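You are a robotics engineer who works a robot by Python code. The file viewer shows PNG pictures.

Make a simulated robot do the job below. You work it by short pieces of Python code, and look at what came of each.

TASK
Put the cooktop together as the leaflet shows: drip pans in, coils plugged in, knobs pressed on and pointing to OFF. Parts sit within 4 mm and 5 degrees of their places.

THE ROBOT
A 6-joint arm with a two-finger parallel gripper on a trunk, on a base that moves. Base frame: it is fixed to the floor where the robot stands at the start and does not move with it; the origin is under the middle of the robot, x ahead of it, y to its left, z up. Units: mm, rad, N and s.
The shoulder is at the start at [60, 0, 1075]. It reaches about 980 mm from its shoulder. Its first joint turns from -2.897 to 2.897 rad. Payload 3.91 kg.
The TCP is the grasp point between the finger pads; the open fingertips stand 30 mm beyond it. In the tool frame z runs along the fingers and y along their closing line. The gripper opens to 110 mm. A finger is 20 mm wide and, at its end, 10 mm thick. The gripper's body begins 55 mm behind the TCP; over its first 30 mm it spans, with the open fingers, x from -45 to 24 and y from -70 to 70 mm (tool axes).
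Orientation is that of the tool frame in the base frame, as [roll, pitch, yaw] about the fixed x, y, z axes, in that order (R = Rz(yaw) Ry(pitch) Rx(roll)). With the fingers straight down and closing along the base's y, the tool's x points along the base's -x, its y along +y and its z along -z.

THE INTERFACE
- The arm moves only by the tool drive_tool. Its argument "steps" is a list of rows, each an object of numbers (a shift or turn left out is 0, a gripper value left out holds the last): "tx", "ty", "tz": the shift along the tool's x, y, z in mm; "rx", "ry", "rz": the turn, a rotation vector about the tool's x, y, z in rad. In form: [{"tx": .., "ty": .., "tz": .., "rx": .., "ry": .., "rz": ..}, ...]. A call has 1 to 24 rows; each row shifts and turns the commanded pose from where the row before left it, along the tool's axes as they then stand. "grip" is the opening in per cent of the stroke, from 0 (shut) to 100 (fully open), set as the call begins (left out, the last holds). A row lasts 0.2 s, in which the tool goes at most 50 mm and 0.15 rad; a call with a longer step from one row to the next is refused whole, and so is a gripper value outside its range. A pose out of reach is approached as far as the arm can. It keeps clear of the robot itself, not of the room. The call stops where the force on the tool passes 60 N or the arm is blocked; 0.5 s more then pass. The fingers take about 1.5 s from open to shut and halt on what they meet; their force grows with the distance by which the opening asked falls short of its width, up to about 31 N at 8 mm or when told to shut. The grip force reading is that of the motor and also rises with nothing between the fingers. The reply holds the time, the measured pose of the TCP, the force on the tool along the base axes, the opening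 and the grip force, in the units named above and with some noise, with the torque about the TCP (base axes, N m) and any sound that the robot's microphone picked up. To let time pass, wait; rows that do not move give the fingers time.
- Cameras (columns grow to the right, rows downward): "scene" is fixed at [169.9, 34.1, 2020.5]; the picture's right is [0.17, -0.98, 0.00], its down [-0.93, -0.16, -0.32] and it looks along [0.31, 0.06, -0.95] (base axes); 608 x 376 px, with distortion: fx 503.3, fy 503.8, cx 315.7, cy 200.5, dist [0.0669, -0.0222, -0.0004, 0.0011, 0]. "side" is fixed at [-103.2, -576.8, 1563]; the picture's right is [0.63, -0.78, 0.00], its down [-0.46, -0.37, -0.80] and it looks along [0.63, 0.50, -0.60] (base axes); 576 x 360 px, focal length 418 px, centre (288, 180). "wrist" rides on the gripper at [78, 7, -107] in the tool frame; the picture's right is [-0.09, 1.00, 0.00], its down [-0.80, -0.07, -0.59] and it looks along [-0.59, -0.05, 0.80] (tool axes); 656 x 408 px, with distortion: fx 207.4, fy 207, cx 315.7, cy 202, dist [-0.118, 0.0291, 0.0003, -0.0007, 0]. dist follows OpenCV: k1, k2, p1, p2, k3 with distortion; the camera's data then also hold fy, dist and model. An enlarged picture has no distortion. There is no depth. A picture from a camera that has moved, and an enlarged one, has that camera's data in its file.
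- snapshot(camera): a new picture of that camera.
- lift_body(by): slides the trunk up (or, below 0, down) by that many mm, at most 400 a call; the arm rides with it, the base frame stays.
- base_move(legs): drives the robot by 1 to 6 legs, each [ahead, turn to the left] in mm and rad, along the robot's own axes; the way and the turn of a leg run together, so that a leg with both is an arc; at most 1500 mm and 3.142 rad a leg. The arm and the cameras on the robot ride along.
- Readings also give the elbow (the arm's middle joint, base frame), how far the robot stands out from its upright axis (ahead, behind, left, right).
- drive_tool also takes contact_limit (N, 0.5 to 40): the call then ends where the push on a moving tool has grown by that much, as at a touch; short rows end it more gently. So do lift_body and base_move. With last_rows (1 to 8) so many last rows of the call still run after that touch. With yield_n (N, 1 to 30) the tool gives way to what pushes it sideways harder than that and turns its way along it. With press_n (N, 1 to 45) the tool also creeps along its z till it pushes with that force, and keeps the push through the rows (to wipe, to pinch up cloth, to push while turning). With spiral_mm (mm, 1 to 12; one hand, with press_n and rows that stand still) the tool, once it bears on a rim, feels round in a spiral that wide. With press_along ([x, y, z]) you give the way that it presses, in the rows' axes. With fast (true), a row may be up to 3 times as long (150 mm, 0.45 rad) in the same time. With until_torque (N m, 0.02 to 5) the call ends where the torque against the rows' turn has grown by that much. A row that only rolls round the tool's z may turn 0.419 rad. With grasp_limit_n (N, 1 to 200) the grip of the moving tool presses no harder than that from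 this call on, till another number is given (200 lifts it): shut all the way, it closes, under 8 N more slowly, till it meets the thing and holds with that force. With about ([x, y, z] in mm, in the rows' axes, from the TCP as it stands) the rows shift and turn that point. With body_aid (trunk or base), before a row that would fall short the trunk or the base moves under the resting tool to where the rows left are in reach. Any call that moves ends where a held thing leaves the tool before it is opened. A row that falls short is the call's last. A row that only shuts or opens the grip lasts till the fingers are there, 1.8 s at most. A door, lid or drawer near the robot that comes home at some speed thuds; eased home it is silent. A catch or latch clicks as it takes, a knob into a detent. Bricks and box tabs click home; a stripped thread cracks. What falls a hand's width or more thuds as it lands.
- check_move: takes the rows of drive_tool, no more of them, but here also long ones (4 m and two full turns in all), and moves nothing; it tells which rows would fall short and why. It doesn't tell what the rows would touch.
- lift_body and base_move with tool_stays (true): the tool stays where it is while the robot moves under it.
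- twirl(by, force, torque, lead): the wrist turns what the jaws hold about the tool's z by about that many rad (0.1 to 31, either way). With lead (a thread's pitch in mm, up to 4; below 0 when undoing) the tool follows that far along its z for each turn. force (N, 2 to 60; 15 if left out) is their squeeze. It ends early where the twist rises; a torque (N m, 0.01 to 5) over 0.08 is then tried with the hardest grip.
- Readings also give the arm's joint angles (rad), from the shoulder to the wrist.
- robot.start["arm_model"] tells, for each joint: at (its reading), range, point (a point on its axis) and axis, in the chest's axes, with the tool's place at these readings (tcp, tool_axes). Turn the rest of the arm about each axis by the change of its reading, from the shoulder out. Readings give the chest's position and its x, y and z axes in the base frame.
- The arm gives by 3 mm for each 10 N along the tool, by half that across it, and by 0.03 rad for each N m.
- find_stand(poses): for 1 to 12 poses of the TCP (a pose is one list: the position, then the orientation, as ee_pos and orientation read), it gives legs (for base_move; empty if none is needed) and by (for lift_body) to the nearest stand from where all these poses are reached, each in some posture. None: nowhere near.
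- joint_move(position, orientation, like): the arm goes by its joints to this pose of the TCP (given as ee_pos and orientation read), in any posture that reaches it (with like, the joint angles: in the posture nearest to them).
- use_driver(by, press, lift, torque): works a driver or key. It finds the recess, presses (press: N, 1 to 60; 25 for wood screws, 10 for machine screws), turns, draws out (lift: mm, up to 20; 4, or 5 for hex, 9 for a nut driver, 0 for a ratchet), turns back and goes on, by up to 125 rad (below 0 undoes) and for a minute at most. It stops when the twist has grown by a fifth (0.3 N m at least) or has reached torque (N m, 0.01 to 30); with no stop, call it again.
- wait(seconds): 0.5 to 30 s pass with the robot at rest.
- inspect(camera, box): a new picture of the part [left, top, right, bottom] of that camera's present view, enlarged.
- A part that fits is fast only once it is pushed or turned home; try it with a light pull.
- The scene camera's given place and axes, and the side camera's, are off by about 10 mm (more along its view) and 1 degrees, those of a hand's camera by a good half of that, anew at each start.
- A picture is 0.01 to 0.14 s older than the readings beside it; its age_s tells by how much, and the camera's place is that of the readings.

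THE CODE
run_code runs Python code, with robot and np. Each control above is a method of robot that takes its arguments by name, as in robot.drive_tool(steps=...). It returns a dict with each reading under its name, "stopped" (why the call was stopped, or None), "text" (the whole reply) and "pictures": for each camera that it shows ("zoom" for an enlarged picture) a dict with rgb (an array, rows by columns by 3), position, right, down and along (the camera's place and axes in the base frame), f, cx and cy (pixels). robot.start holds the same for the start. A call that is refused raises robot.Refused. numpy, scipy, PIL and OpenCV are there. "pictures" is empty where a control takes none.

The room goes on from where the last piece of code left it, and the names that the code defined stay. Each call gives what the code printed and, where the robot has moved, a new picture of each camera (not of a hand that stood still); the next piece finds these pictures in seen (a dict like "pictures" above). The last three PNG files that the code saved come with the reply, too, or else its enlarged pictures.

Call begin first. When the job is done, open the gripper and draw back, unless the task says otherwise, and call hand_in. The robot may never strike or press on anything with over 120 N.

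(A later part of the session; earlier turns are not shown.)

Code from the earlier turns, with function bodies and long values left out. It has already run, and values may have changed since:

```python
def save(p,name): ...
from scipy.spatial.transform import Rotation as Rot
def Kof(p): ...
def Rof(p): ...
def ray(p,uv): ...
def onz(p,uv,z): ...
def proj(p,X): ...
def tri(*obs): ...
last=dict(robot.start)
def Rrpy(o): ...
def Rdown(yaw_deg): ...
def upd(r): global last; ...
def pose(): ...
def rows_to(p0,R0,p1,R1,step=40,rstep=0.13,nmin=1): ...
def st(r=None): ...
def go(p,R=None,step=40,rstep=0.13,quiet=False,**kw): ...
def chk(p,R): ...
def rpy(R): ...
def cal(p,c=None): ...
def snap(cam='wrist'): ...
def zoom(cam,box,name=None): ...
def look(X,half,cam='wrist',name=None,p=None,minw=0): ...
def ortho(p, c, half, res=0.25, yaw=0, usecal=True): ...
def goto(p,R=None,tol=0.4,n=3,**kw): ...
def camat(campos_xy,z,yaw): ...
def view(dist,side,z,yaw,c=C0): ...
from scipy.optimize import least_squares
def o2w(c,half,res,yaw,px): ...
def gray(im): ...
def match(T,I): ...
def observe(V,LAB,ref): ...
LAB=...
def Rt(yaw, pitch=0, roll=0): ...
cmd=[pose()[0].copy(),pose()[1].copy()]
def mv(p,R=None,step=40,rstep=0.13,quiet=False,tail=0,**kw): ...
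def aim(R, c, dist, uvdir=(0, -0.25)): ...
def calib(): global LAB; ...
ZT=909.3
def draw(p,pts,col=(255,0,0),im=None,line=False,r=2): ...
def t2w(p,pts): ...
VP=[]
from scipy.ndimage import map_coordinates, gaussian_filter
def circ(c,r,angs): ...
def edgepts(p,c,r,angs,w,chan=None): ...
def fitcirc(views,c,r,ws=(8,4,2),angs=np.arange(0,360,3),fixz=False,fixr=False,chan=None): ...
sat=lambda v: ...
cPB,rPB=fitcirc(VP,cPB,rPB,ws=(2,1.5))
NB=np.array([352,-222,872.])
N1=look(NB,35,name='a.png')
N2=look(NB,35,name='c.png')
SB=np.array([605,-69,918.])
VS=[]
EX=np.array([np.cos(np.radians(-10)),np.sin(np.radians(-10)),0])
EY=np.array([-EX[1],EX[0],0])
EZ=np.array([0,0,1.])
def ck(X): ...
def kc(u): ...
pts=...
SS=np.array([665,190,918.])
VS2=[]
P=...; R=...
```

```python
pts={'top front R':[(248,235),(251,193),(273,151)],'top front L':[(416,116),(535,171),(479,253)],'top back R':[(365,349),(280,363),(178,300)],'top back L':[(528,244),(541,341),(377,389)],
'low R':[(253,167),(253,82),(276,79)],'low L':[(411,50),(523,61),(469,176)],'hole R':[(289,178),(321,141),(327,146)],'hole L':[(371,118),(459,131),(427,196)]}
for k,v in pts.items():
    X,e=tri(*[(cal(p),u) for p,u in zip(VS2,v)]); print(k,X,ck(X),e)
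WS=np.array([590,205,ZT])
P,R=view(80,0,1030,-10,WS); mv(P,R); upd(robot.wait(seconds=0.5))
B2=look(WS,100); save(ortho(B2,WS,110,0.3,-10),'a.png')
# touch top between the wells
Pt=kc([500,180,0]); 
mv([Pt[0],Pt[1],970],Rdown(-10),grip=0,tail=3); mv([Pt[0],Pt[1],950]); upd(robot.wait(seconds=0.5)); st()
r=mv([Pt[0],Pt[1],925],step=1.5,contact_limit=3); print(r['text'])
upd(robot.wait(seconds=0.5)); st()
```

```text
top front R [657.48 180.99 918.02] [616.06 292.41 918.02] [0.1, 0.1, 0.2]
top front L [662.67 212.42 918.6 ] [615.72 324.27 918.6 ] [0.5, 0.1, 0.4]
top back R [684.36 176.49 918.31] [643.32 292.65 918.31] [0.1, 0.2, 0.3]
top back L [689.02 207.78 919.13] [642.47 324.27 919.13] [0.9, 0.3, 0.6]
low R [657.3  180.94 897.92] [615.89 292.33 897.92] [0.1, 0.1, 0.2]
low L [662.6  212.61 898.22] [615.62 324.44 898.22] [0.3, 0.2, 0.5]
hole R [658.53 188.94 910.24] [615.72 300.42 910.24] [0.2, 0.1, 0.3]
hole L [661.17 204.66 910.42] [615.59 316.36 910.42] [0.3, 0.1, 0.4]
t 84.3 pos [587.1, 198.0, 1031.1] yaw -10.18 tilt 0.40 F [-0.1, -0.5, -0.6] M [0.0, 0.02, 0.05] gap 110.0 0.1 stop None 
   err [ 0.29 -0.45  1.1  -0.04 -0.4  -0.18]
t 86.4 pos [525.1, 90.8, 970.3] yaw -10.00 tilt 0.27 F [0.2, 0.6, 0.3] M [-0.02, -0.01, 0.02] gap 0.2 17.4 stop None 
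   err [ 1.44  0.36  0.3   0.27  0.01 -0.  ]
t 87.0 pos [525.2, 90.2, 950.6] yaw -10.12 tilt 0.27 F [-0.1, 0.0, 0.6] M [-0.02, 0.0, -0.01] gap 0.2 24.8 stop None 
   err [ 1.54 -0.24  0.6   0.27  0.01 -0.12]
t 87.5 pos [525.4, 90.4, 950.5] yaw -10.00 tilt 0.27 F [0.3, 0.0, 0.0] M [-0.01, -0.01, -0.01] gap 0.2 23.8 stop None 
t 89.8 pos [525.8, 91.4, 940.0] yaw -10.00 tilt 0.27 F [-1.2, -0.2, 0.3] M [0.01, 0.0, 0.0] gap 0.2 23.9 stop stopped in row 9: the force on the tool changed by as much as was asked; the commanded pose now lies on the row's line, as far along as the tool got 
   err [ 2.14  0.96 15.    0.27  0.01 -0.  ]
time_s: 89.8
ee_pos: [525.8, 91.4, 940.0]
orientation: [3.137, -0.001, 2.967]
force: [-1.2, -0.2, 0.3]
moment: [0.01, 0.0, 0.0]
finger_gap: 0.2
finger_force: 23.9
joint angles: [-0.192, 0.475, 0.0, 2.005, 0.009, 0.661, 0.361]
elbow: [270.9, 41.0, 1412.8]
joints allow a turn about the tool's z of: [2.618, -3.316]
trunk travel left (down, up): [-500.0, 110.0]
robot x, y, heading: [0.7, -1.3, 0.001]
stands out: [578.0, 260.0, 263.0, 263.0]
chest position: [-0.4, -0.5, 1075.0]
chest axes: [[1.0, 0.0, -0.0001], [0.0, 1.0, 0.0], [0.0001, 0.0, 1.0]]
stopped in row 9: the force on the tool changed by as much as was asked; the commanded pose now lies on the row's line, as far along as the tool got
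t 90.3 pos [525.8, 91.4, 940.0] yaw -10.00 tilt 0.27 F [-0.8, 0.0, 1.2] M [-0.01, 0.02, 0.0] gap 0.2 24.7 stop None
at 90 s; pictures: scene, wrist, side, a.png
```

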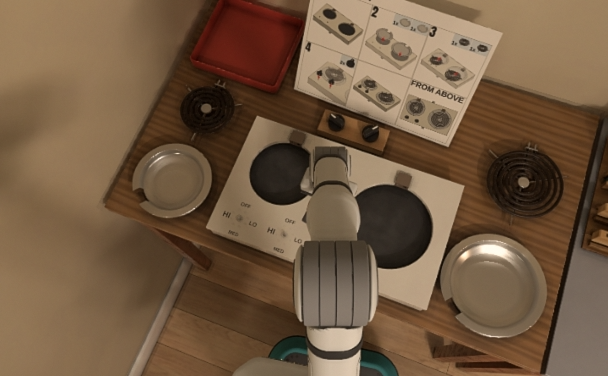

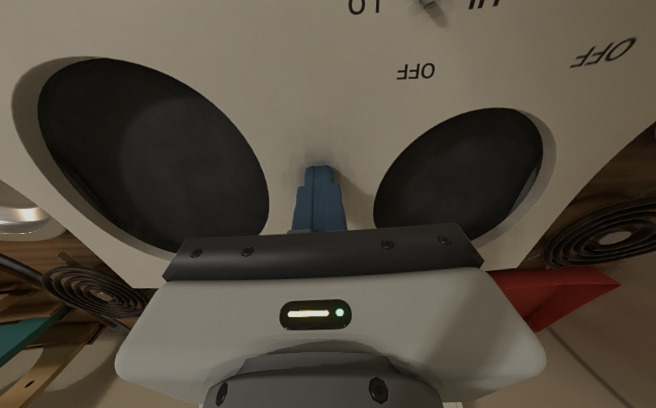

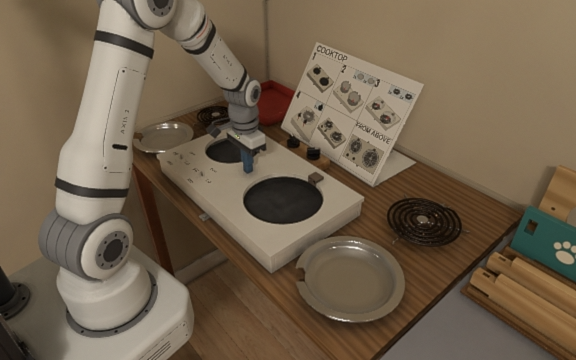

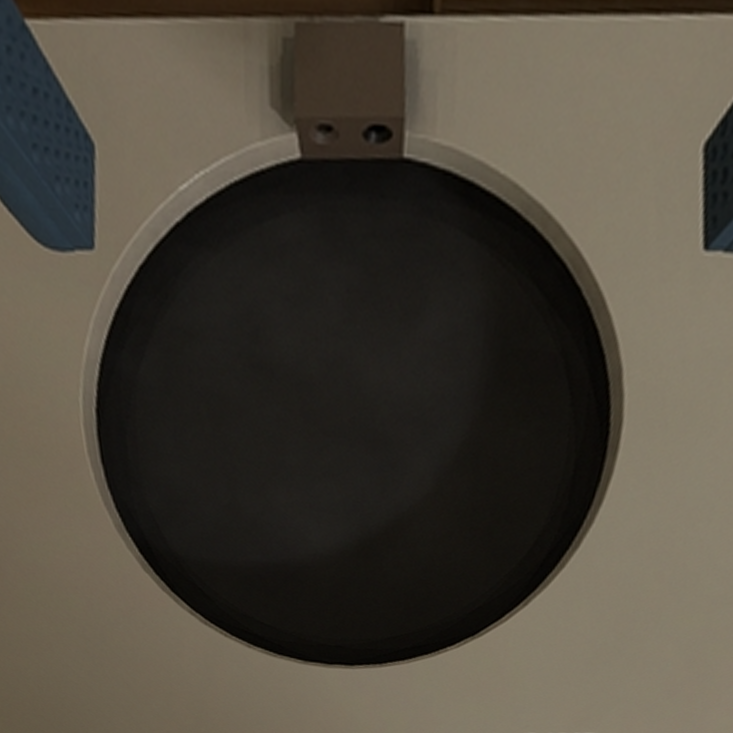

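```python
ZT=910.
def fine(p,R=None,tol=0.5,n=5,gain=0.6,rtol=0.3,**kw):
    """bring the measured pose to p,R"""
    p=np.array(p,float); R=cmd[1] if R is None else R
    r=mv(p,R,quiet=True,tail=1,**kw)
    for i in range(n):
        if r['stopped']: break
        p0,R0=pose(); e=p-p0; w=Rot.from_matrix(R@R0.T).as_rotvec()
        if np.linalg.norm(e)<tol and np.degrees(np.linalg.norm(w))<rtol: break
        r=mv(cmd[0]+gain*e,Rot.from_rotvec(gain*w).as_matrix()@cmd[1],quiet=True,tail=1)
    p0,R0=pose(); st(); print('   fine err',p0-p,np.degrees(Rot.from_matrix(R0@R.T).as_rotvec()),i)
    return r
def grip(mm,**kw):
    r=upd(robot.drive_tool(steps=[dict(tx=0.)],grip=float(np.clip(mm/1.1,0,100)),**kw)); st(); return r
def pangrasp(c,rout,phi,alpha,s,side=-1):
    a=np.radians(phi); er=np.array([np.cos(a),np.sin(a),0]); al=np.radians(alpha)
    tz=-EZ*np.cos(al)-er*np.sin(al); n=er*np.cos(al)-EZ*np.sin(al)
    tx=side*np.array([-er[1],er[0],0]); R=np.array([tx,np.cross(tz,tx),tz]).T
    tip=np.array(c)+er*(rout-16.5)+s*tz+8*n
    return tip-30*tz,R
mv([cmd[0][0],cmd[0][1],1000],grip=36/1.1)
cPB=np.array([420.6,-301.5,876.])
G,RG=pangrasp(cPB,115,174.5,17,7)
pre=G-RG[:,2]*45
print(G,RG,chk(pre+[0,0,60],RG))
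mv(pre+[0,0,60],RG); fine(pre,RG)
a=zoom('wrist',[200,0,460,230],'a.png')
im=draw(a,circ(cPB,115,np.arange(0,361,3)),line=True); save(im,'a.png')
zoom('side',[260,220,380,330],'b.png')
```

```text
t 91.1 pos [522.3, 91.5, 1000.0] yaw -10.06 tilt 0.38 F [-0.5, 0.4, -0.1] M [0.01, -0.04, 0.0] gap 35.8 0.1 stop None 
   err [-3.5   0.1   0.    0.09 -0.13 -0.06]
[ 308.24 -290.68  895.66] [[ 0.1   0.95  0.29]
 [ 1.   -0.09 -0.03]
 [-0.    0.29 -0.96]] every row is in reach
t 94.1 pos [292.1, -289.3, 997.9] yaw -95.78 tilt 17.28 F [-0.1, -0.2, 0.5] M [0.01, 0.0, -0.05] gap 35.8 0.0 stop None 
   err [-3.05  0.12 -0.79 -0.03 -0.28 -0.28]
t 96.8 pos [294.8, -289.3, 938.9] yaw -95.32 tilt 17.17 F [-0.6, -0.1, -0.1] M [0.0, 0.01, -0.02] gap 35.8 0.0 stop None 
   fine err [-0.35  0.12  0.21] [ 0.1  -0.18  0.18] 3
at 97 s; pictures: scene, wrist, side, a.png, b.png
```

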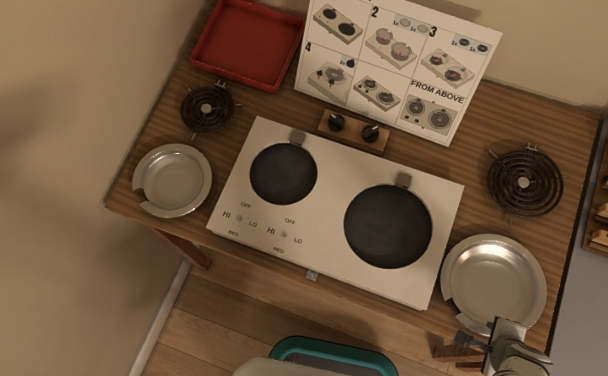

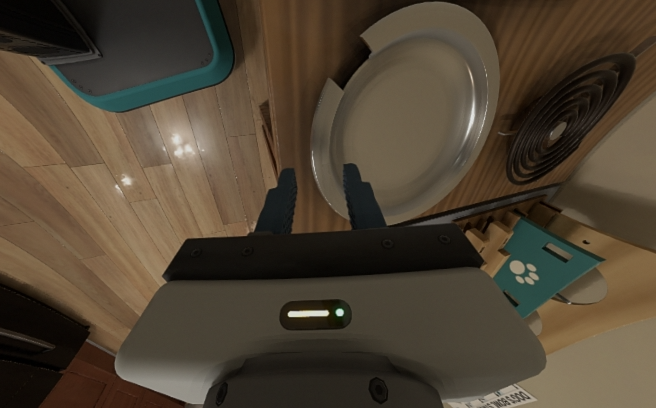

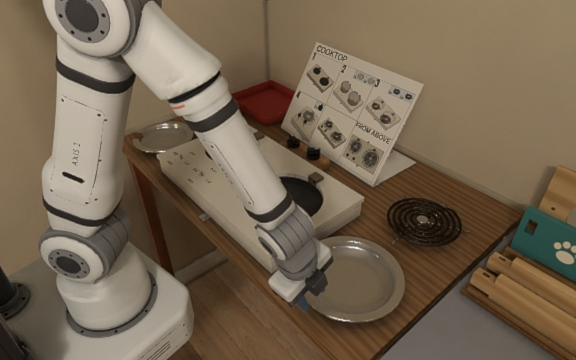

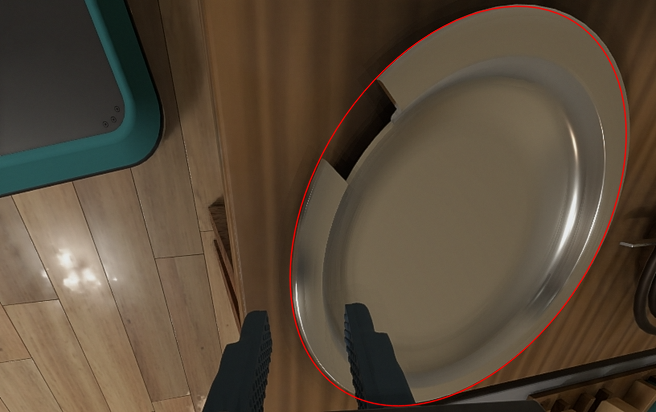

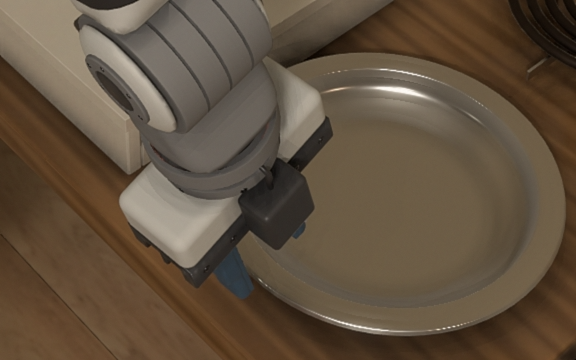

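```python
c,r_=fitcirc([a],cPB,115,ws=(3,2),fixr=True,chan=sat)
c,r_=fitcirc([a],c,115,ws=(1.5,),fixr=True)
c2,r_=fitcirc([a]+VP,cPB,115,ws=(2,1.5),fixr=True)
cPB=np.array([c[0],c[1],876.5]) if np.linalg.norm(c-cPB)<4 else cPB
G,RG=pangrasp(cPB,115,174.5,17,7)
off=cmd[0]-pose()[0]
mv(G+off-RG[:,2]*8,step=10,contact_limit=4)
fine(G,cmd[1] if False else RG)
zoom('wrist',[260,100,390,230],'a.png')
```

```text
circle [ 421.95 -300.31  876.42] 115 n 106 mad 0.34
circle [ 422.93 -300.59  875.5 ] 115 n 107 mad 0.27
circle [ 420.53 -301.57  875.41] 115 n 447 mad 0.62
t 98.9 pos [307.1, -289.0, 901.4] yaw -95.32 tilt 17.05 F [-0.3, -0.7, 0.1] M [-0.03, 0.06, 0.0] gap 35.8 0.0 stop None 
   err [-3.45  1.07 -2.96  0.08 -0.36  0.03]
t 102.4 pos [311.5, -290.8, 896.2] yaw -95.20 tilt 16.77 F [0.7, -0.1, 0.8] M [0.02, 0.01, 0.0] gap 35.8 0.0 stop None 
   fine err [ 0.92 -1.03  0.04] [-0.26  0.26  0.3 ] 4
at 102 s; pictures: scene, wrist, side, a.png
```

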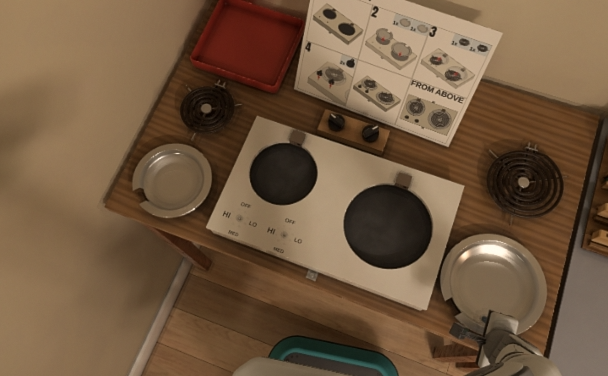

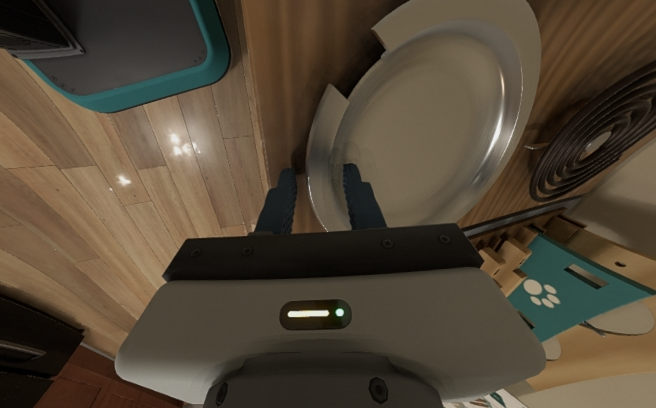

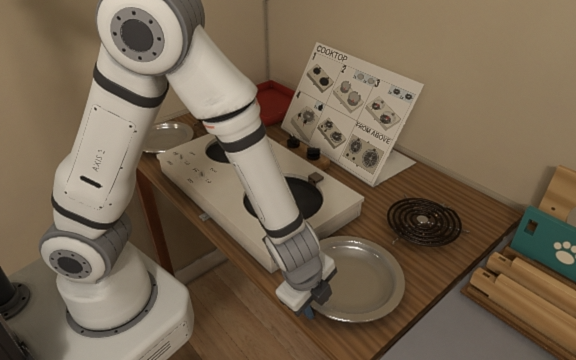

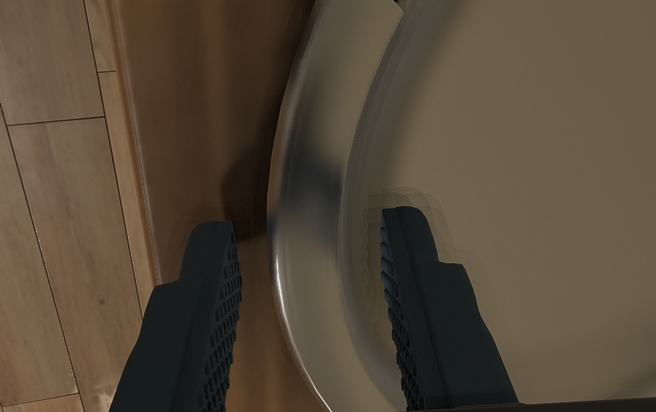

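```python
upd(robot.wait(seconds=1)); st(); F0=np.array(last['force']);M0=np.array(last['moment'])
grip(0); upd(robot.wait(seconds=0.5)); st()
a0=zoom('wrist',[280,0,560,230],'a.png')
mv(cmd[0]+[0,0,20],step=4); upd(robot.wait(seconds=1)); st()
a1=zoom('wrist',[280,0,560,230],'b.png')
zoom('side',[270,220,420,330],'c.png')
```

```text
t 103.4 pos [311.4, -290.8, 896.2] yaw -95.03 tilt 16.88 F [-0.2, 0.1, 0.1] M [0.03, 0.01, 0.02] gap 35.8 0.1 stop None 
t 104.4 pos [311.4, -289.5, 897.1] yaw -94.92 tilt 16.94 F [1.4, 0.5, 1.0] M [0.0, -0.11, 0.01] gap 17.0 31.3 stop None 
t 104.9 pos [311.4, -289.4, 897.1] yaw -95.03 tilt 16.94 F [-0.2, 0.4, -0.1] M [-0.05, -0.1, 0.08] gap 17.0 31.1 stop None 
t 106.2 pos [309.3, -291.0, 915.7] yaw -95.20 tilt 16.82 F [-0.7, 0.0, -0.3] M [-0.05, 0.05, -0.07] gap 16.1 30.8 stop None 
   err [-3.13 -0.35 -2.06 -0.14 -0.13  0.06]
t 107.2 pos [309.4, -291.2, 915.6] yaw -95.14 tilt 16.94 F [-0.4, 0.0, 0.7] M [0.02, -0.02, -0.04] gap 16.1 30.4 stop None
at 107 s; pictures: scene, wrist, side, a.png, b.png, c.png
```

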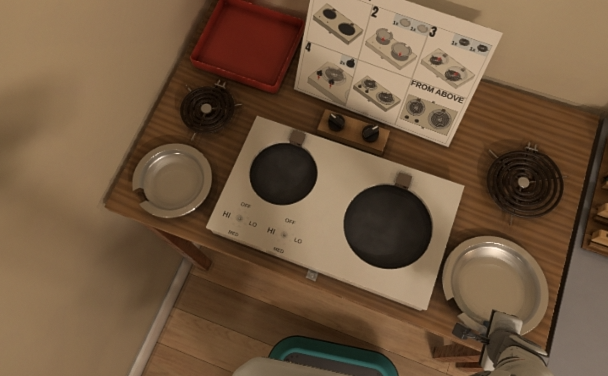

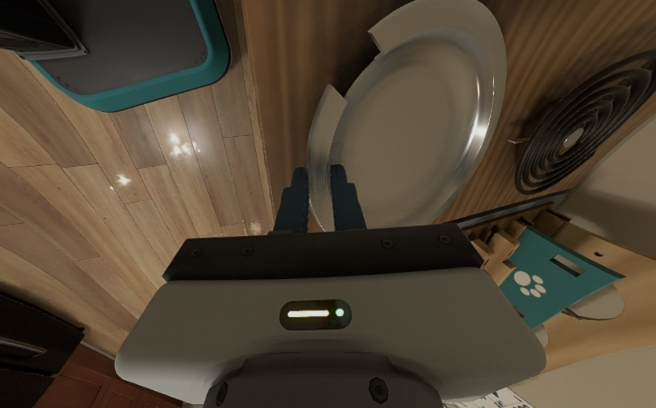

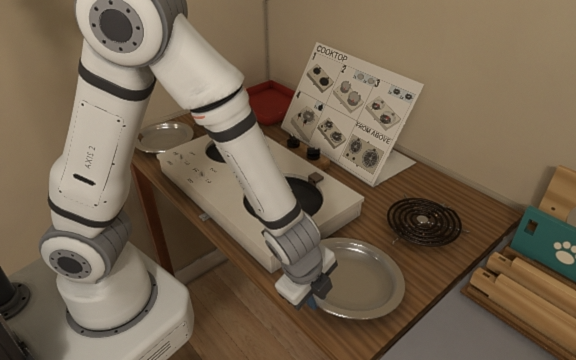

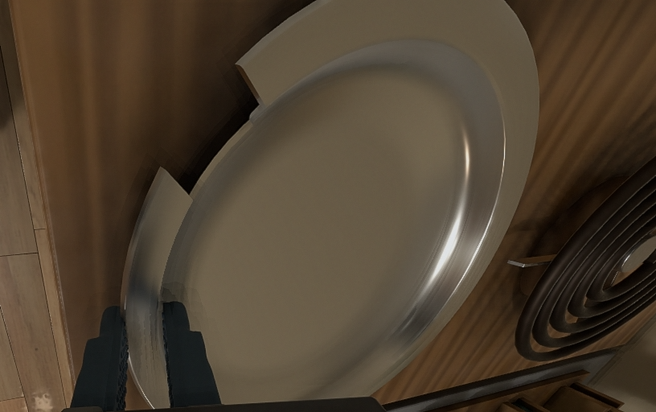

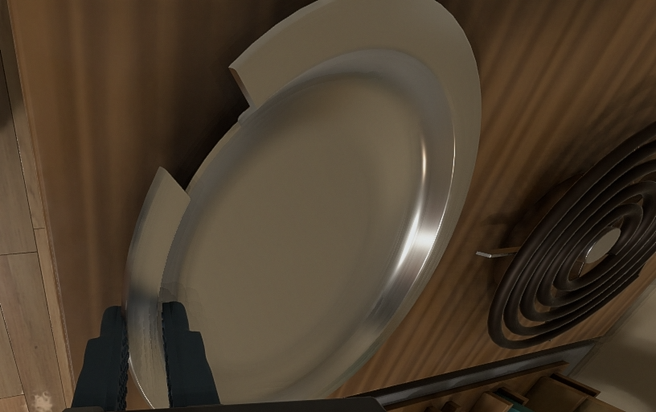

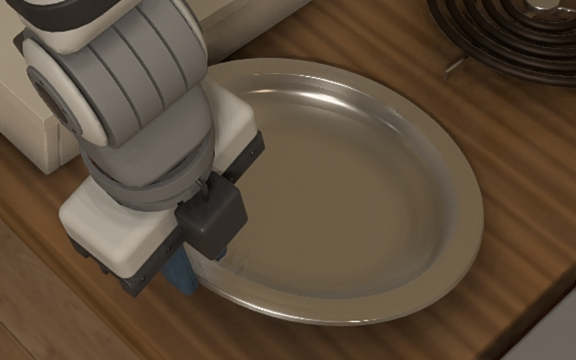

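```python
def circ3(c,Rm,r,angs,dz=0):
    a=np.radians(angs); return np.array(c)+np.c_[r*np.cos(a),r*np.sin(a),np.full(len(a),dz)]@Rm.T
def edge3(p,c,Rm,r,angs,w,chan=None):
    q=cal(p); im=p['rgb'].astype(float); im=np.dstack([gaussian_filter(im[...,k],0.7) for k in range(3)])
    H,W=im.shape[:2]; uv0=proj(q,circ3(c,Rm,r,angs)); uv1=proj(q,circ3(c,Rm,r,angs+0.5)); out=[]
    ds=np.arange(-w,w+.01,0.5); depth=(circ3(c,Rm,r,angs)-q['position'])@q['along']
    for u0,u1,dp in zip(uv0,uv1,depth):
        if dp<20: continue
        t=u1-u0; t/=np.linalg.norm(t); uv=u0+np.outer(ds,[-t[1],t[0]])
        if uv.min()<1 or uv[:,0].max()>W-2 or uv[:,1].max()>H-2: continue
        v=np.array([map_coordinates(im[...,k],uv.T[::-1],order=1) for k in range(3)])
        if (v[2]>v[0]+2).any(): continue
        if chan is not None: v=chan(v)[None]
        g=np.sqrt((np.gradient(gaussian_filter(v,(0,1.5)),axis=1)**2).sum(0)); k=g.argmax()
        if 1<k<len(ds)-2: out.append(uv[k])
    return out
def fit3(views,c,Rm,r,ws=(30,15,8,4),chans=None,angs=np.arange(0,360,2.),init=None):
    c=np.array(c,float);Rm=Rm.copy()
    for k,w in enumerate(ws):
        E=[]
        for p in views:
            q=cal(p); E+=[ray(q,uv) for uv in edge3(p,c,Rm,r,angs,w,chans[k] if chans else sat)]
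        if init is not None and k==0: E=[ray(cal(views[0]),uv) for uv in init]
        O=np.array([e[0] for e in E]);D=np.array([e[1] for e in E])
        def f(x):
            R2=Rm@Rot.from_rotvec([x[3],x[4],0]).as_matrix(); n=R2[:,2]
            P=O+D*(((x[:3]-O)@n)/(D@n))[:,None]; d=P-x[:3]; dn=np.linalg.norm(d,axis=1); t=np.cross(n,d/dn[:,None])
            m=np.cross(t,D); m/=np.linalg.norm(m,axis=1)[:,None]
            return (dn-r)*abs((m*d).sum(1)/dn)
        s=least_squares(f,np.r_[c,0,0],loss='cauchy',f_scale=w/10,x_scale=[1,1,1,.01,.01])
        c=s.x[:3]; Rm=Rm@Rot.from_rotvec([s.x[3],s.x[4],0]).as_matrix()
    n=Rm[:,2]; print('c',c,'n',n.round(3),'tilt %.1f toward %.0f'%(np.degrees(np.arccos(n[2])),np.degrees(np.arctan2(n[1],n[0]))),len(E),'mad %.2f'%np.median(abs(s.fun)))
    return c,Rm
c0,R0=fit3([a0],cPB,np.eye(3),115,ws=(10,6,4))
c1,R1=fit3([a1],cPB+[0,0,8],np.eye(3),115,ws=(20,8,4),init=[(229,67),(280,22),(440,3),(472,50),(481,130),(460,240),(410,330),(350,398),(160,167),(128,270),(135,380)])
save(draw(a1,circ3(c1,R1,115,np.arange(0,361,3)),line=True),'a.png')
mv(cmd[0]+[0,0,12],step=3); upd(robot.wait(seconds=1)); st()
a2=zoom('wrist',[280,0,560,230],'b.png')
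c2,R2=fit3([a2],c1+[0,0,6],R1,115,ws=(35,25,15,8,4))
save(draw(a2,circ3(c2,R2,115,np.arange(0,361,3)),line=True),'b.png')
```

```text
c [ 418.51 -303.68  876.13] n [-0.01 -0.01  1.  ] tilt 1.0 toward -111 103 mad 0.02
c [ 407.97 -306.26  904.55] n [0.18 0.02 0.98] tilt 10.6 toward 7 92 mad 0.30
t 108.4 pos [310.3, -289.5, 929.6] yaw -94.97 tilt 17.17 F [0.0, -0.4, 0.1] M [0.07, 0.05, 0.0] gap 16.3 31.4 stop None 
   err [-2.13  1.15 -0.16 -0.17 -0.48  0.29]
t 109.4 pos [310.2, -289.6, 929.5] yaw -94.97 tilt 17.17 F [-0.6, -0.3, -1.3] M [-0.01, -0.04, -0.01] gap 16.3 30.5 stop None 
c [ 287.42 -325.46 1029.81] n [ 0.56 -0.09  0.82] tilt 34.5 toward -9 37 mad 0.00
at 109 s; pictures: scene, wrist, side, a.png, b.png
```

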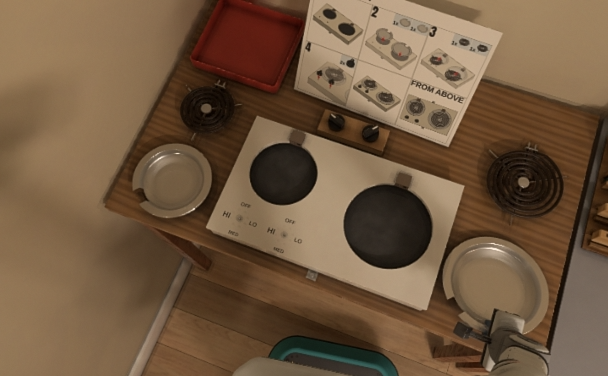

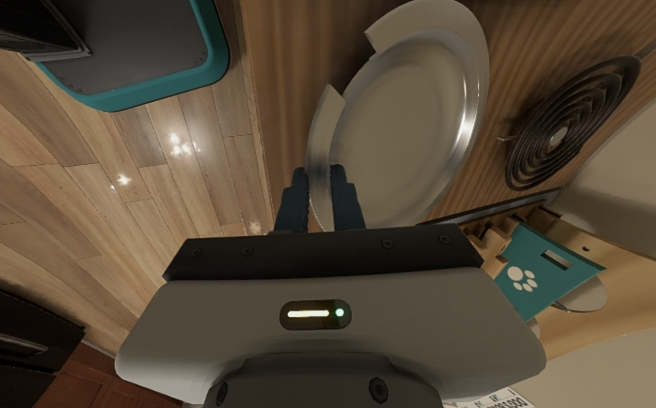

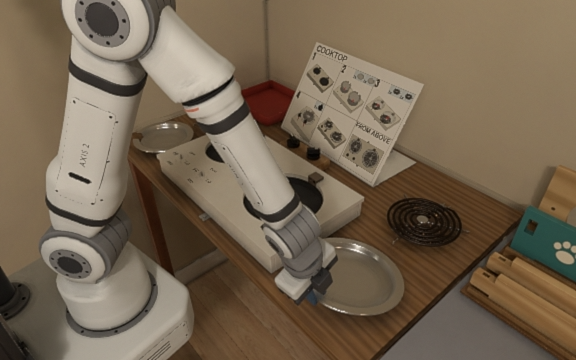

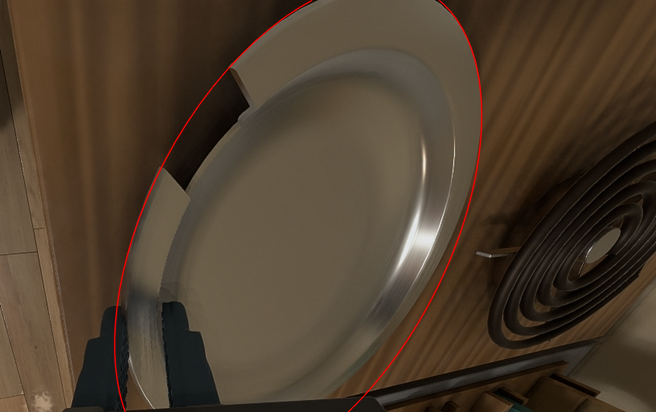

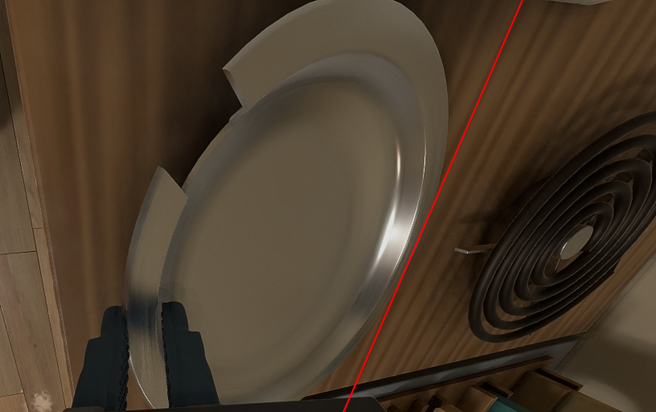

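```python
def fitman(p,pts,c,Rm,r):
    return fit3([p],c,Rm,r,ws=(20,),init=pts)
cA,RA=fitman(a1,[(229,67),(270,28),(310,3),(440,3),(468,40),(482,120),(470,190),(441,270),(400,340),(345,400),(160,167),(139,215),(127,270),(141,400)],cPB+[0,0,10],np.eye(3),115)
cA,RA=fit3([a1],cA,RA,115,ws=(5,3),chans=[None,None])
cB,RB=fitman(a2,[(223,69),(260,33),(300,8),(400,4),(432,40),(447,115),(440,190),(412,270),(372,340),(325,398),(160,167),(139,215),(127,270),(143,400)],cA,RA,115)
cB,RB=fit3([a2],cB,RB,115,ws=(5,3),chans=[None,None])
for c,R in((c0,R0),(cA,RA),(cB,RB)): print('lowest bottom',circ3(c,R,72,np.arange(0,360,5),-26)[:,2].min(), 'rim at grasp',circ3(c,R,115,np.array([174.5])))
save(np.hstack([draw(a1,circ3(cA,RA,115,np.arange(0,361,3)),line=True),draw(a2,circ3(cB,RB,115,np.arange(0,361,3)),line=True)]),'a.png')
upd(robot.wait(seconds=4)); st()
a3=zoom('wrist',[280,0,560,230]); fit3([a3],cB,RB,115,ws=(8,5,3),chans=[None]*3)
zoom('side',[280,260,370,330],'b.png')
zoom('wrist',[280,140,370,220],'c.png')
```

```text
c [ 417.12 -304.58  891.88] n [0.14 0.02 0.99] tilt 7.9 toward 8 14 mad 0.40
c [ 418.89 -304.16  891.45] n [0.14 0.02 0.99] tilt 8.4 toward 8 110 mad 0.35
c [ 416.29 -302.9   895.8 ] n [0.2  0.01 0.98] tilt 11.9 toward 4 14 mad 0.46
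c [ 416.97 -302.46  897.14] n [0.22 0.02 0.98] tilt 12.6 toward 4 119 mad 0.34
lowest bottom 848.9400461785956 rim at grasp [[ 304.04 -292.65  875.61]]
lowest bottom 855.1775219277624 rim at grasp [[ 305.62 -292.97  907.87]]
lowest bottom 856.1102429940895 rim at grasp [[ 305.21 -291.13  921.76]]
t 113.4 pos [310.3, -289.6, 929.6] yaw -94.97 tilt 17.17 F [-0.5, 0.9, 0.5] M [0.02, -0.08, 0.03] gap 16.3 31.0 stop None 
c [ 418.11 -302.45  892.  ] n [ 0.21 -0.03  0.98] tilt 12.3 toward -7 119 mad 0.28
at 113 s; pictures: scene, wrist, side, a.png, b.png, c.png
```

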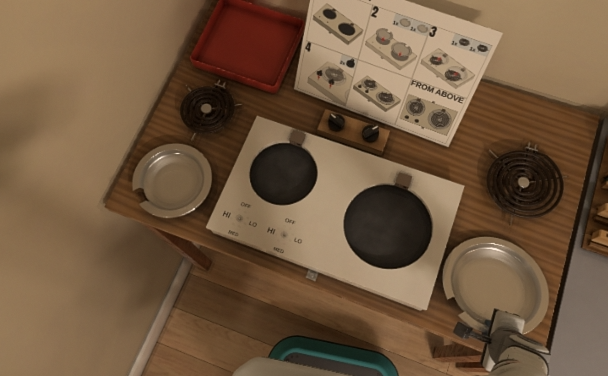

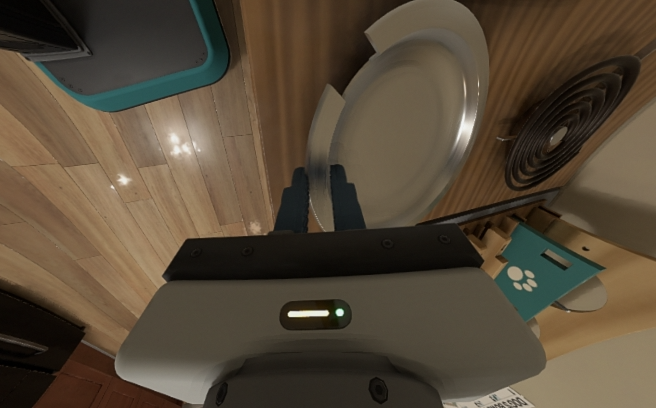

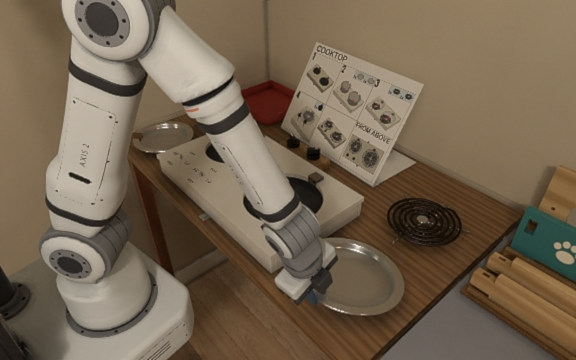

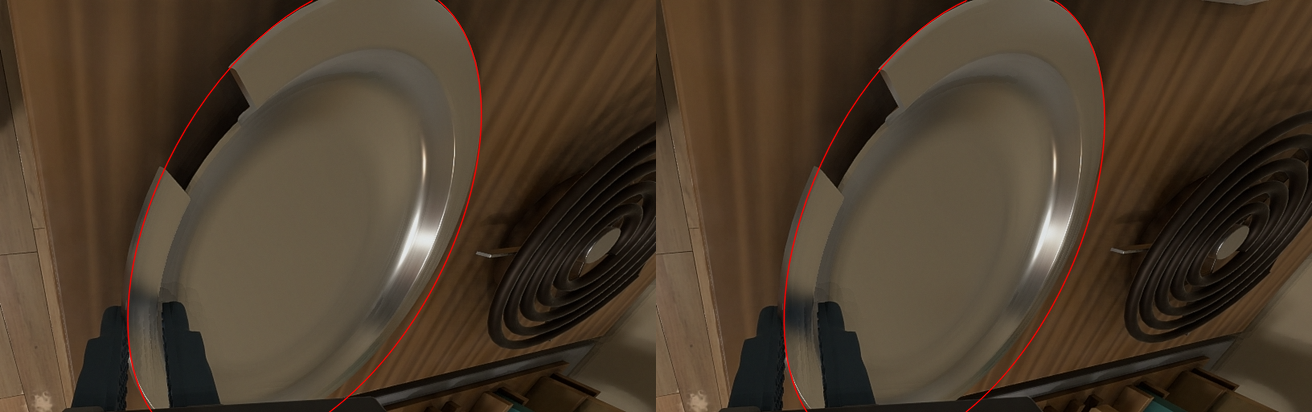

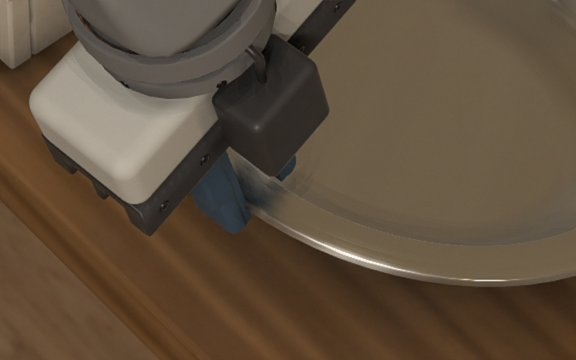

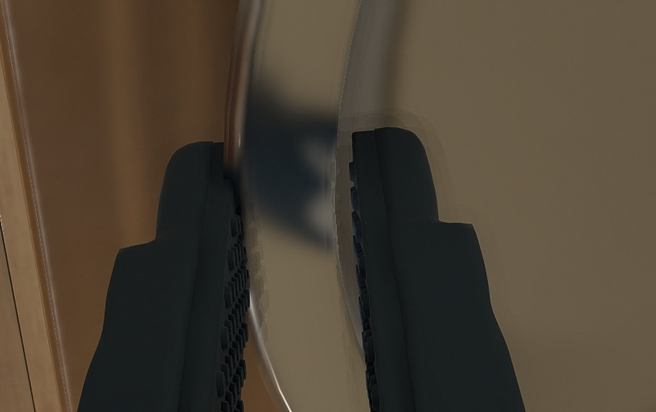

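```python
mv(cmd[0]-[0,0,30],step=2,contact_limit=5); upd(robot.wait(seconds=1)); st()
a=zoom('wrist',[280,0,560,230],'a.png')
fit3([a],cPB,np.eye(3),115,ws=(14,8,4),chans=[sat,sat,None])
grip(30)
mv(cmd[0]-cmd[1][:,2]*45,step=10); upd(robot.wait(seconds=0.5))
a=zoom('wrist',[280,0,560,230])
c,r_=fitcirc([a],[cPB[0],cPB[1],876],115,ws=(8,4,2),fixr=True,fixz=True,chan=sat)
save(draw(a,circ(c,115,np.arange(0,361,3)),line=True),'b.png')
```

```text
t 116.7 pos [310.5, -290.9, 902.1] yaw -94.97 tilt 17.68 F [-0.1, -0.6, 2.4] M [-0.06, -0.34, 0.09] gap 16.6 31.1 stop None 
   err [-1.93 -0.25  2.34 -0.21 -0.99  0.29]
t 117.7 pos [310.5, -290.9, 902.2] yaw -94.97 tilt 17.68 F [0.3, 0.2, 2.8] M [-0.06, -0.3, 0.06] gap 16.6 31.2 stop None 
c [ 419.8  -303.48  877.94] n [ 0.03 -0.02  1.  ] tilt 1.8 toward -40 107 mad 0.13
t 118.5 pos [309.9, -290.7, 899.4] yaw -95.55 tilt 17.05 F [-0.1, 0.1, -0.4] M [0.03, -0.01, -0.01] gap 29.7 0.1 stop None 
t 120.0 pos [296.6, -288.8, 940.3] yaw -95.55 tilt 17.05 F [-0.9, 0.6, 0.7] M [0.01, 0.02, 0.0] gap 29.7 0.1 stop None 
   err [-2.98  0.59 -2.57 -0.22 -0.36 -0.29]
circle [ 420.86 -304.42  876.  ] 115 n 111 mad 0.51
at 120 s; pictures: scene, wrist, side, a.png, b.png
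```

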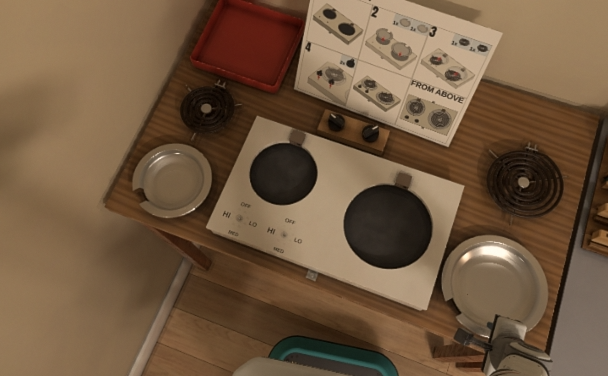

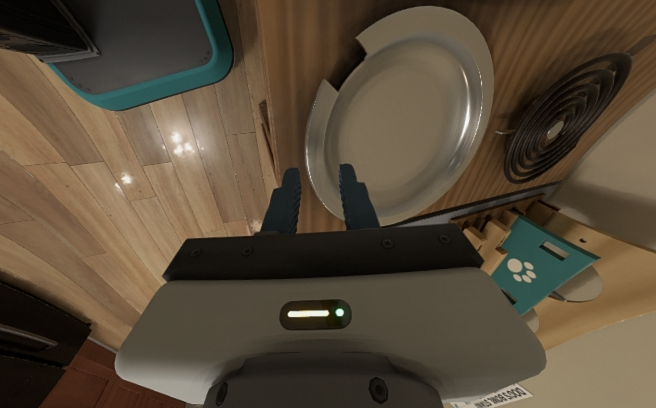

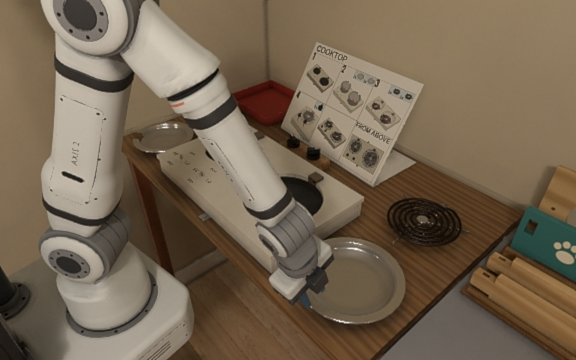

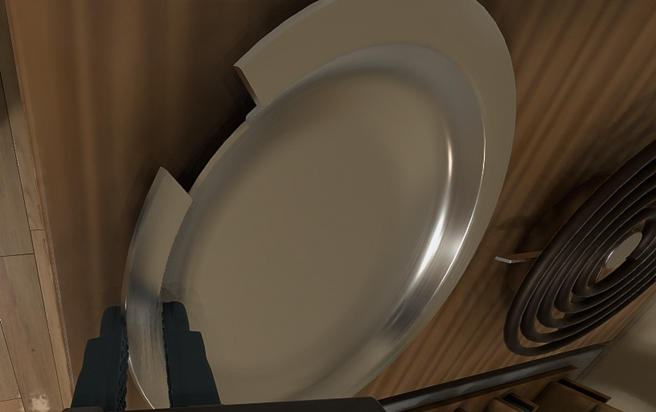

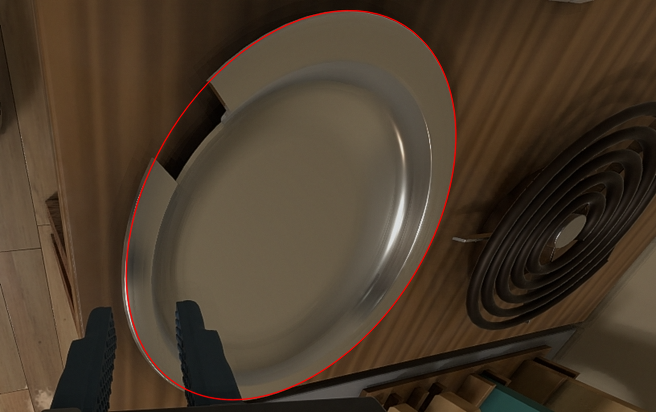

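```python
cPB=np.array([420.5,-303.5,876.])
save(np.hstack([VP[0]['rgb'],VP[2]['rgb']]),'a.png')
zoom('side',[330,200,576,360],'b.png')
def cradle(c,rout,phi,beta,L,side=-1,half=6.5,Rp=np.eye(3)):
    a=np.radians(phi); er=np.array([np.cos(a),np.sin(a),0]); al=np.radians(beta)
    tz=-EZ*np.cos(al)-er*np.sin(al); n=er*np.cos(al)-EZ*np.sin(al)
    tx=side*np.array([-er[1],er[0],0]); R=np.array([tx,np.cross(tz,tx),tz]).T
    tip=er*rout-2.5*EZ+L*tz-half*n
    return np.array(c)+Rp@(tip-30*tz),Rp@R
for phi in (190,200,215,235,255):
  for side in(-1,1):
    G,RG=cradle(cPB,115,phi,53,23,side); print(phi,side,G,chk(G,RG)[:300])
cWB=kc([503,38,ZT]); cWS=kc([536.4,308.3,ZT])
for phi in (100,115,130):
  for side in(-1,1):
    G,RG=cradle(cWB+[0,0,20],115,phi,48,23,side); print(phi,side,G,robot.find_stand(poses=[list(G)+rpy(RG)])['text'])
```

```text
190 -1 [ 305.59 -323.76  882.9 ] every row is in reach
190 1 [ 305.59 -323.76  882.9 ] every row is in reach
200 -1 [ 310.86 -343.41  882.9 ] every row is in reach
200 1 [ 310.86 -343.41  882.9 ] every row is in reach
215 -1 [ 324.92 -370.42  882.9 ] every row is in reach
215 1 [ 324.92 -370.42  882.9 ] every row is in reach
235 -1 [ 353.58 -399.08  882.9 ] every row is in reach
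235 1 [ 353.58 -399.08  882.9 ] every row is in reach
255 -1 [ 390.3 -416.2  882.9] every row is in reach
255 1 [ 390.3 -416.2  882.9] every row is in reach
100 -1 [481.84  64.17 937.01] legs: []
by: 0.0
100 1 [481.84  64.17 937.01] legs: []
by: 0.0
115 -1 [453.    55.08 937.01] legs: []
by: 0.0
115 1 [453.    55.08 937.01] legs: []
by: 0.0
130 -1 [427.49  38.83 937.01] legs: []
by: 0.0
130 1 [427.49  38.83 937.01] legs: []
by: 0.0
at 120 s; pictures: scene, wrist, side, a.png, b.png
```

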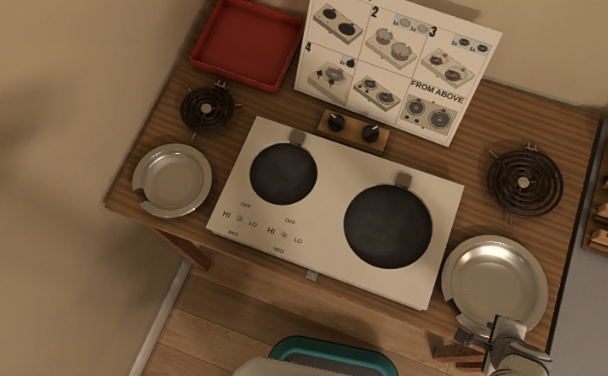

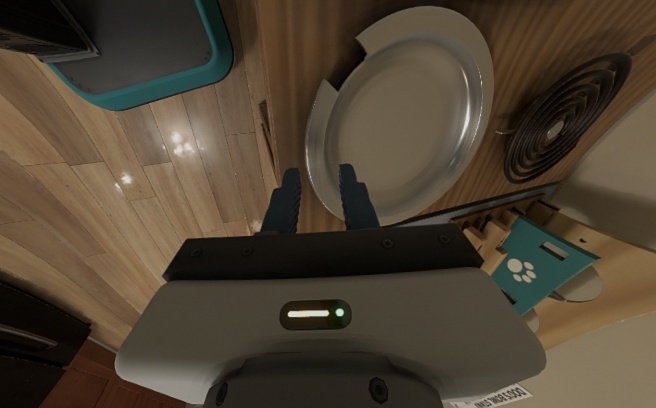

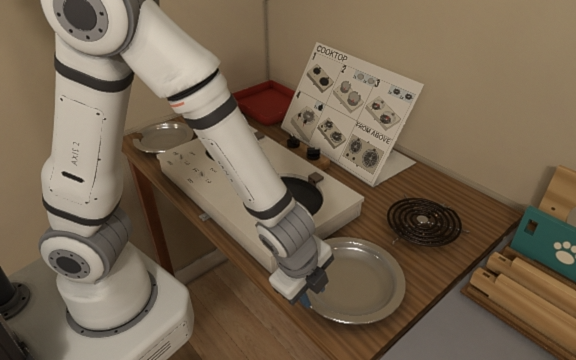

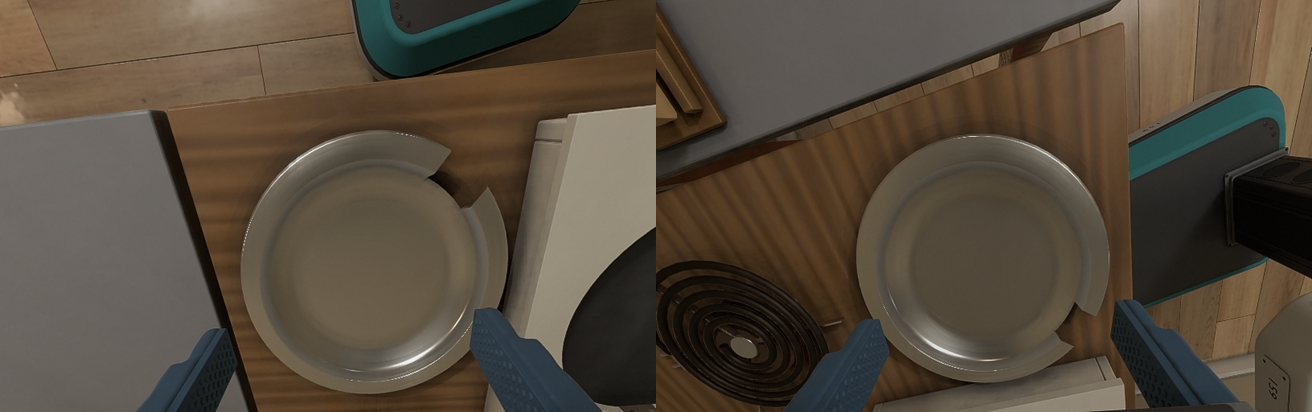

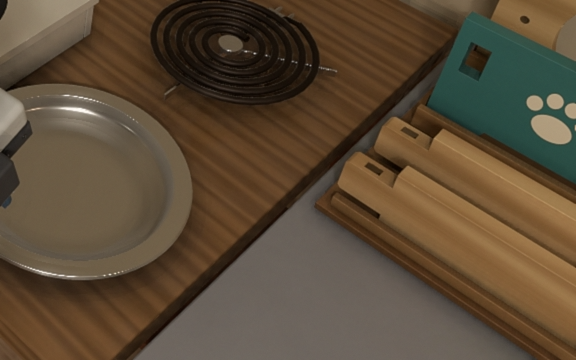

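```python
for z in (820,835,850,865):
    print(z,[ck(onz(cal(VP[0]),u,z))[:2].round(0) for u in [(150,112),(232,380),(60,119)]],[ck(onz(cal(VP[2]),u,z))[:2].round(0) for u in [(420,8),(200,84),(69,122)]])
AM=robot.start['arm_model']
def fk(q,chest=None):
    T=np.eye(4);pts=[]
    for i in range(7):
        ax=np.array(AM['axis'][i]);pt=np.array(AM['point'][i])
        pts.append((T@np.r_[pt,1])[:3])
        if np.linalg.norm(ax)<.5: continue
        Rj=Rot.from_rotvec(ax/np.linalg.norm(ax)*(q[i]-AM['at'][i])).as_matrix()
        M=np.eye(4);M[:3,:3]=Rj;M[:3,3]=pt-Rj@pt;T=T@M
    ch=np.array(last['chest position']);Rc=np.array(last['chest axes']).T
    return ch+Rc@(T@np.r_[AM['tcp'],1])[:3],Rc@T[:3,:3]@np.array(AM['tool_axes']).T,ch+np.array(pts)@Rc.T
def ik(p,R,q0):
    idx=[0,1,3,4,5,6]
    def f(x):
        q=np.zeros(7);q[idx]=x;P,Rr,_=fk(q); return np.r_[(P-p)/200,Rot.from_matrix(Rr@R.T).as_rotvec()]
    s=least_squares(f,np.array(q0)[idx]); q=np.zeros(7);q[idx]=s.x; return q,np.linalg.norm(s.fun)
def simpath(poses,q=None,show=1):
    q=np.array(last['joint angles']) if q is None else q
    rg=np.array(AM['range'])
    for k,(p,R) in enumerate(poses):
        q,e=ik(p,R,q); bad=((q<rg[:,0]-1e-6)|(q>rg[:,1]+1e-6)).any()
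        if k%show==0 or bad or e>1e-3 or k==len(poses)-1: print(k,np.array(p).round(0),np.degrees(q).round(0),'wrist',fk(q)[2][5].round(0),'BAD' if bad or e>1e-3 else '')
    return q
def interp(a,b,n):
    rv=Rot.from_matrix(a[1].T@b[1]).as_rotvec()
    return [(a[0]+(b[0]-a[0])*t,a[1]@Rot.from_rotvec(rv*t).as_matrix()) for t in np.linspace(0,1,n+1)[1:]]
print(fk(last['joint angles'])[:2],pose())
for side in(-1,1):
    print('side',side)
    g=cradle(cPB,115,255,53,23,side)
    path=interp(pose(),(g[0]+[0,0,100],g[1]),8)+[g]
    q=simpath(path,show=4)
    path=[cradle(np.array([421,-303,1000])*(1-t)+t*np.array([502,-50,1000])+np.sin(t*np.pi)*np.array([100,-30,0]),115,255-140*t,53,23,side) for t in np.linspace(0,1,15)]
    simpath(path,q,2)
```

```text
820 [array([ 325., -395.]), array([ 590., -399.]), array([ 323., -470.])] [array([ 349., -389.]), array([ 526., -393.]), array([ 647., -400.])]
835 [array([ 326., -389.]), array([ 579., -393.]), array([ 324., -460.])] [array([ 352., -387.]), array([ 521., -391.]), array([ 637., -397.])]
850 [array([ 327., -382.]), array([ 569., -386.]), array([ 325., -451.])] [array([ 355., -385.]), array([ 517., -388.]), array([ 628., -394.])]
865 [array([ 328., -375.]), array([ 559., -379.]), array([ 326., -441.])] [array([ 359., -382.]), array([ 513., -386.]), array([ 618., -392.])]
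(array([ 296.89, -289.37,  941.39]), array([[ 0.1 ,  0.95,  0.29],
       [ 1.  , -0.09, -0.03],
       [-0.  ,  0.29, -0.96]])) (array([ 296.7, -288.7,  940.3]), array([[ 0.1 ,  0.95,  0.29],
       [ 1.  , -0.09, -0.03],
       [-0.  ,  0.29, -0.96]]))
side -1
0 [ 308. -305.  946.] [ 61.  17.   0. 134.  45.  29. -15.] wrist [ 236. -319. 1137.] 
4 [ 355. -368.  967.] [ 66.  34.   0. 107.  39.  66. -43.] wrist [ 274. -473. 1123.] 
8 [ 390. -416.  883.] [ 63.  59.   0.  78.  32.  88. -63.] wrist [ 348. -574. 1006.] 
0 [ 391. -416. 1007.] [ 63.  48.   0.  78.  32.  97. -57.] wrist [ 348. -574. 1130.] 
2 [ 409. -375. 1007.] [ 63.  39.   0.  96.  45.  81. -51.] wrist [ 315. -510. 1130.] 
4 [ 427. -321. 1007.] [ 61.  29.   0. 115.  62.  64. -49.] wrist [ 293. -415. 1130.] 
6 [ 441. -254. 1007.] [ 53.  19.   0. 133.  89.  48. -55.] wrist [ 282. -296. 1130.] 
8 [ 449. -178. 1007.] [ 36.  10.   0. 148. 136.  36. -72.] wrist [ 285. -163. 1130.] BAD
9 [ 450. -137. 1007.] [ 22.   8.   0. 153. 170.  34. -86.] wrist [ 292.  -95. 1130.] BAD
10 [ 451.  -96. 1007.] [   6.    7.    0.  154.  206.   35. -101.] wrist [ 303.  -27. 1130.] BAD
11 [ 451.  -56. 1007.] [  -8.    9.    0.  151.  238.   40. -112.] wrist [ 317.   38. 1130.] BAD
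12 [ 451.  -17. 1007.] [ -20.   12.    0.  146.  263.   47. -118.] wrist [ 336.   99. 1130.] BAD
13 [ 452.   21. 1007.] [ -28.   16.    0.  139.  281.   54. -121.] wrist [ 358.  155. 1130.] BAD
14 [ 453.   56. 1007.] [ -32.   20.    0.  131.  295.   61. -123.] wrist [ 383.  204. 1130.] BAD
side 1
0 [ 308. -305.  946.] [ 57.  18.   0. 132.  24.  29.  30.] wrist [ 268. -317. 1146.] 
4 [ 355. -368.  967.] [59. 36.  0. 99. 19. 72. 86.] wrist [ 345. -476. 1141.] 
8 [ 390. -416.  883.] [ 63.  59.   0.  78.  32.  88. 117.] wrist [ 348. -574. 1006.] 
0 [ 391. -416. 1007.] [ 63.  48.   0.  78.  32.  97. 123.] wrist [ 348. -574. 1130.] 
2 [ 409. -375. 1007.] [ 63.  39.   0.  96.  45.  81. 129.] wrist [ 315. -510. 1130.] 
4 [ 427. -321. 1007.] [ 61.  29.   0. 115.  62.  64. 131.] wrist [ 293. -415. 1130.] 
6 [ 441. -254. 1007.] [ 53.  19.   0. 133.  89.  48. 125.] wrist [ 282. -296. 1130.] 
8 [ 449. -178. 1007.] [ 36.  10.   0. 148. 136.  36. 108.] wrist [ 285. -163. 1130.] BAD
9 [ 450. -137. 1007.] [ 22.   8.   0. 153. 170.  34.  94.] wrist [ 292.  -95. 1130.] BAD
10 [ 451.  -96. 1007.] [  6.   7.   0. 154. 206.  35.  79.] wrist [ 303.  -27. 1130.] BAD
11 [ 451.  -56. 1007.] [ -8.   9.   0. 151. 238.  40.  68.] wrist [ 317.   38. 1130.] BAD
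12 [ 451.  -17. 1007.] [-20.  12.   0. 146. 263.  47.  62.] wrist [ 336.   99. 1130.] BAD
13 [ 452.   21. 1007.] [-28.  16.   0. 139. 281.  54.  59.] wrist [ 358.  155. 1130.] BAD
14 [ 453.   56. 1007.] [-32.  20.   0. 131. 295.  61.  57.] wrist [ 383.  204. 1130.] BAD
at 120 s; pictures: none, as the robot has not moved
```

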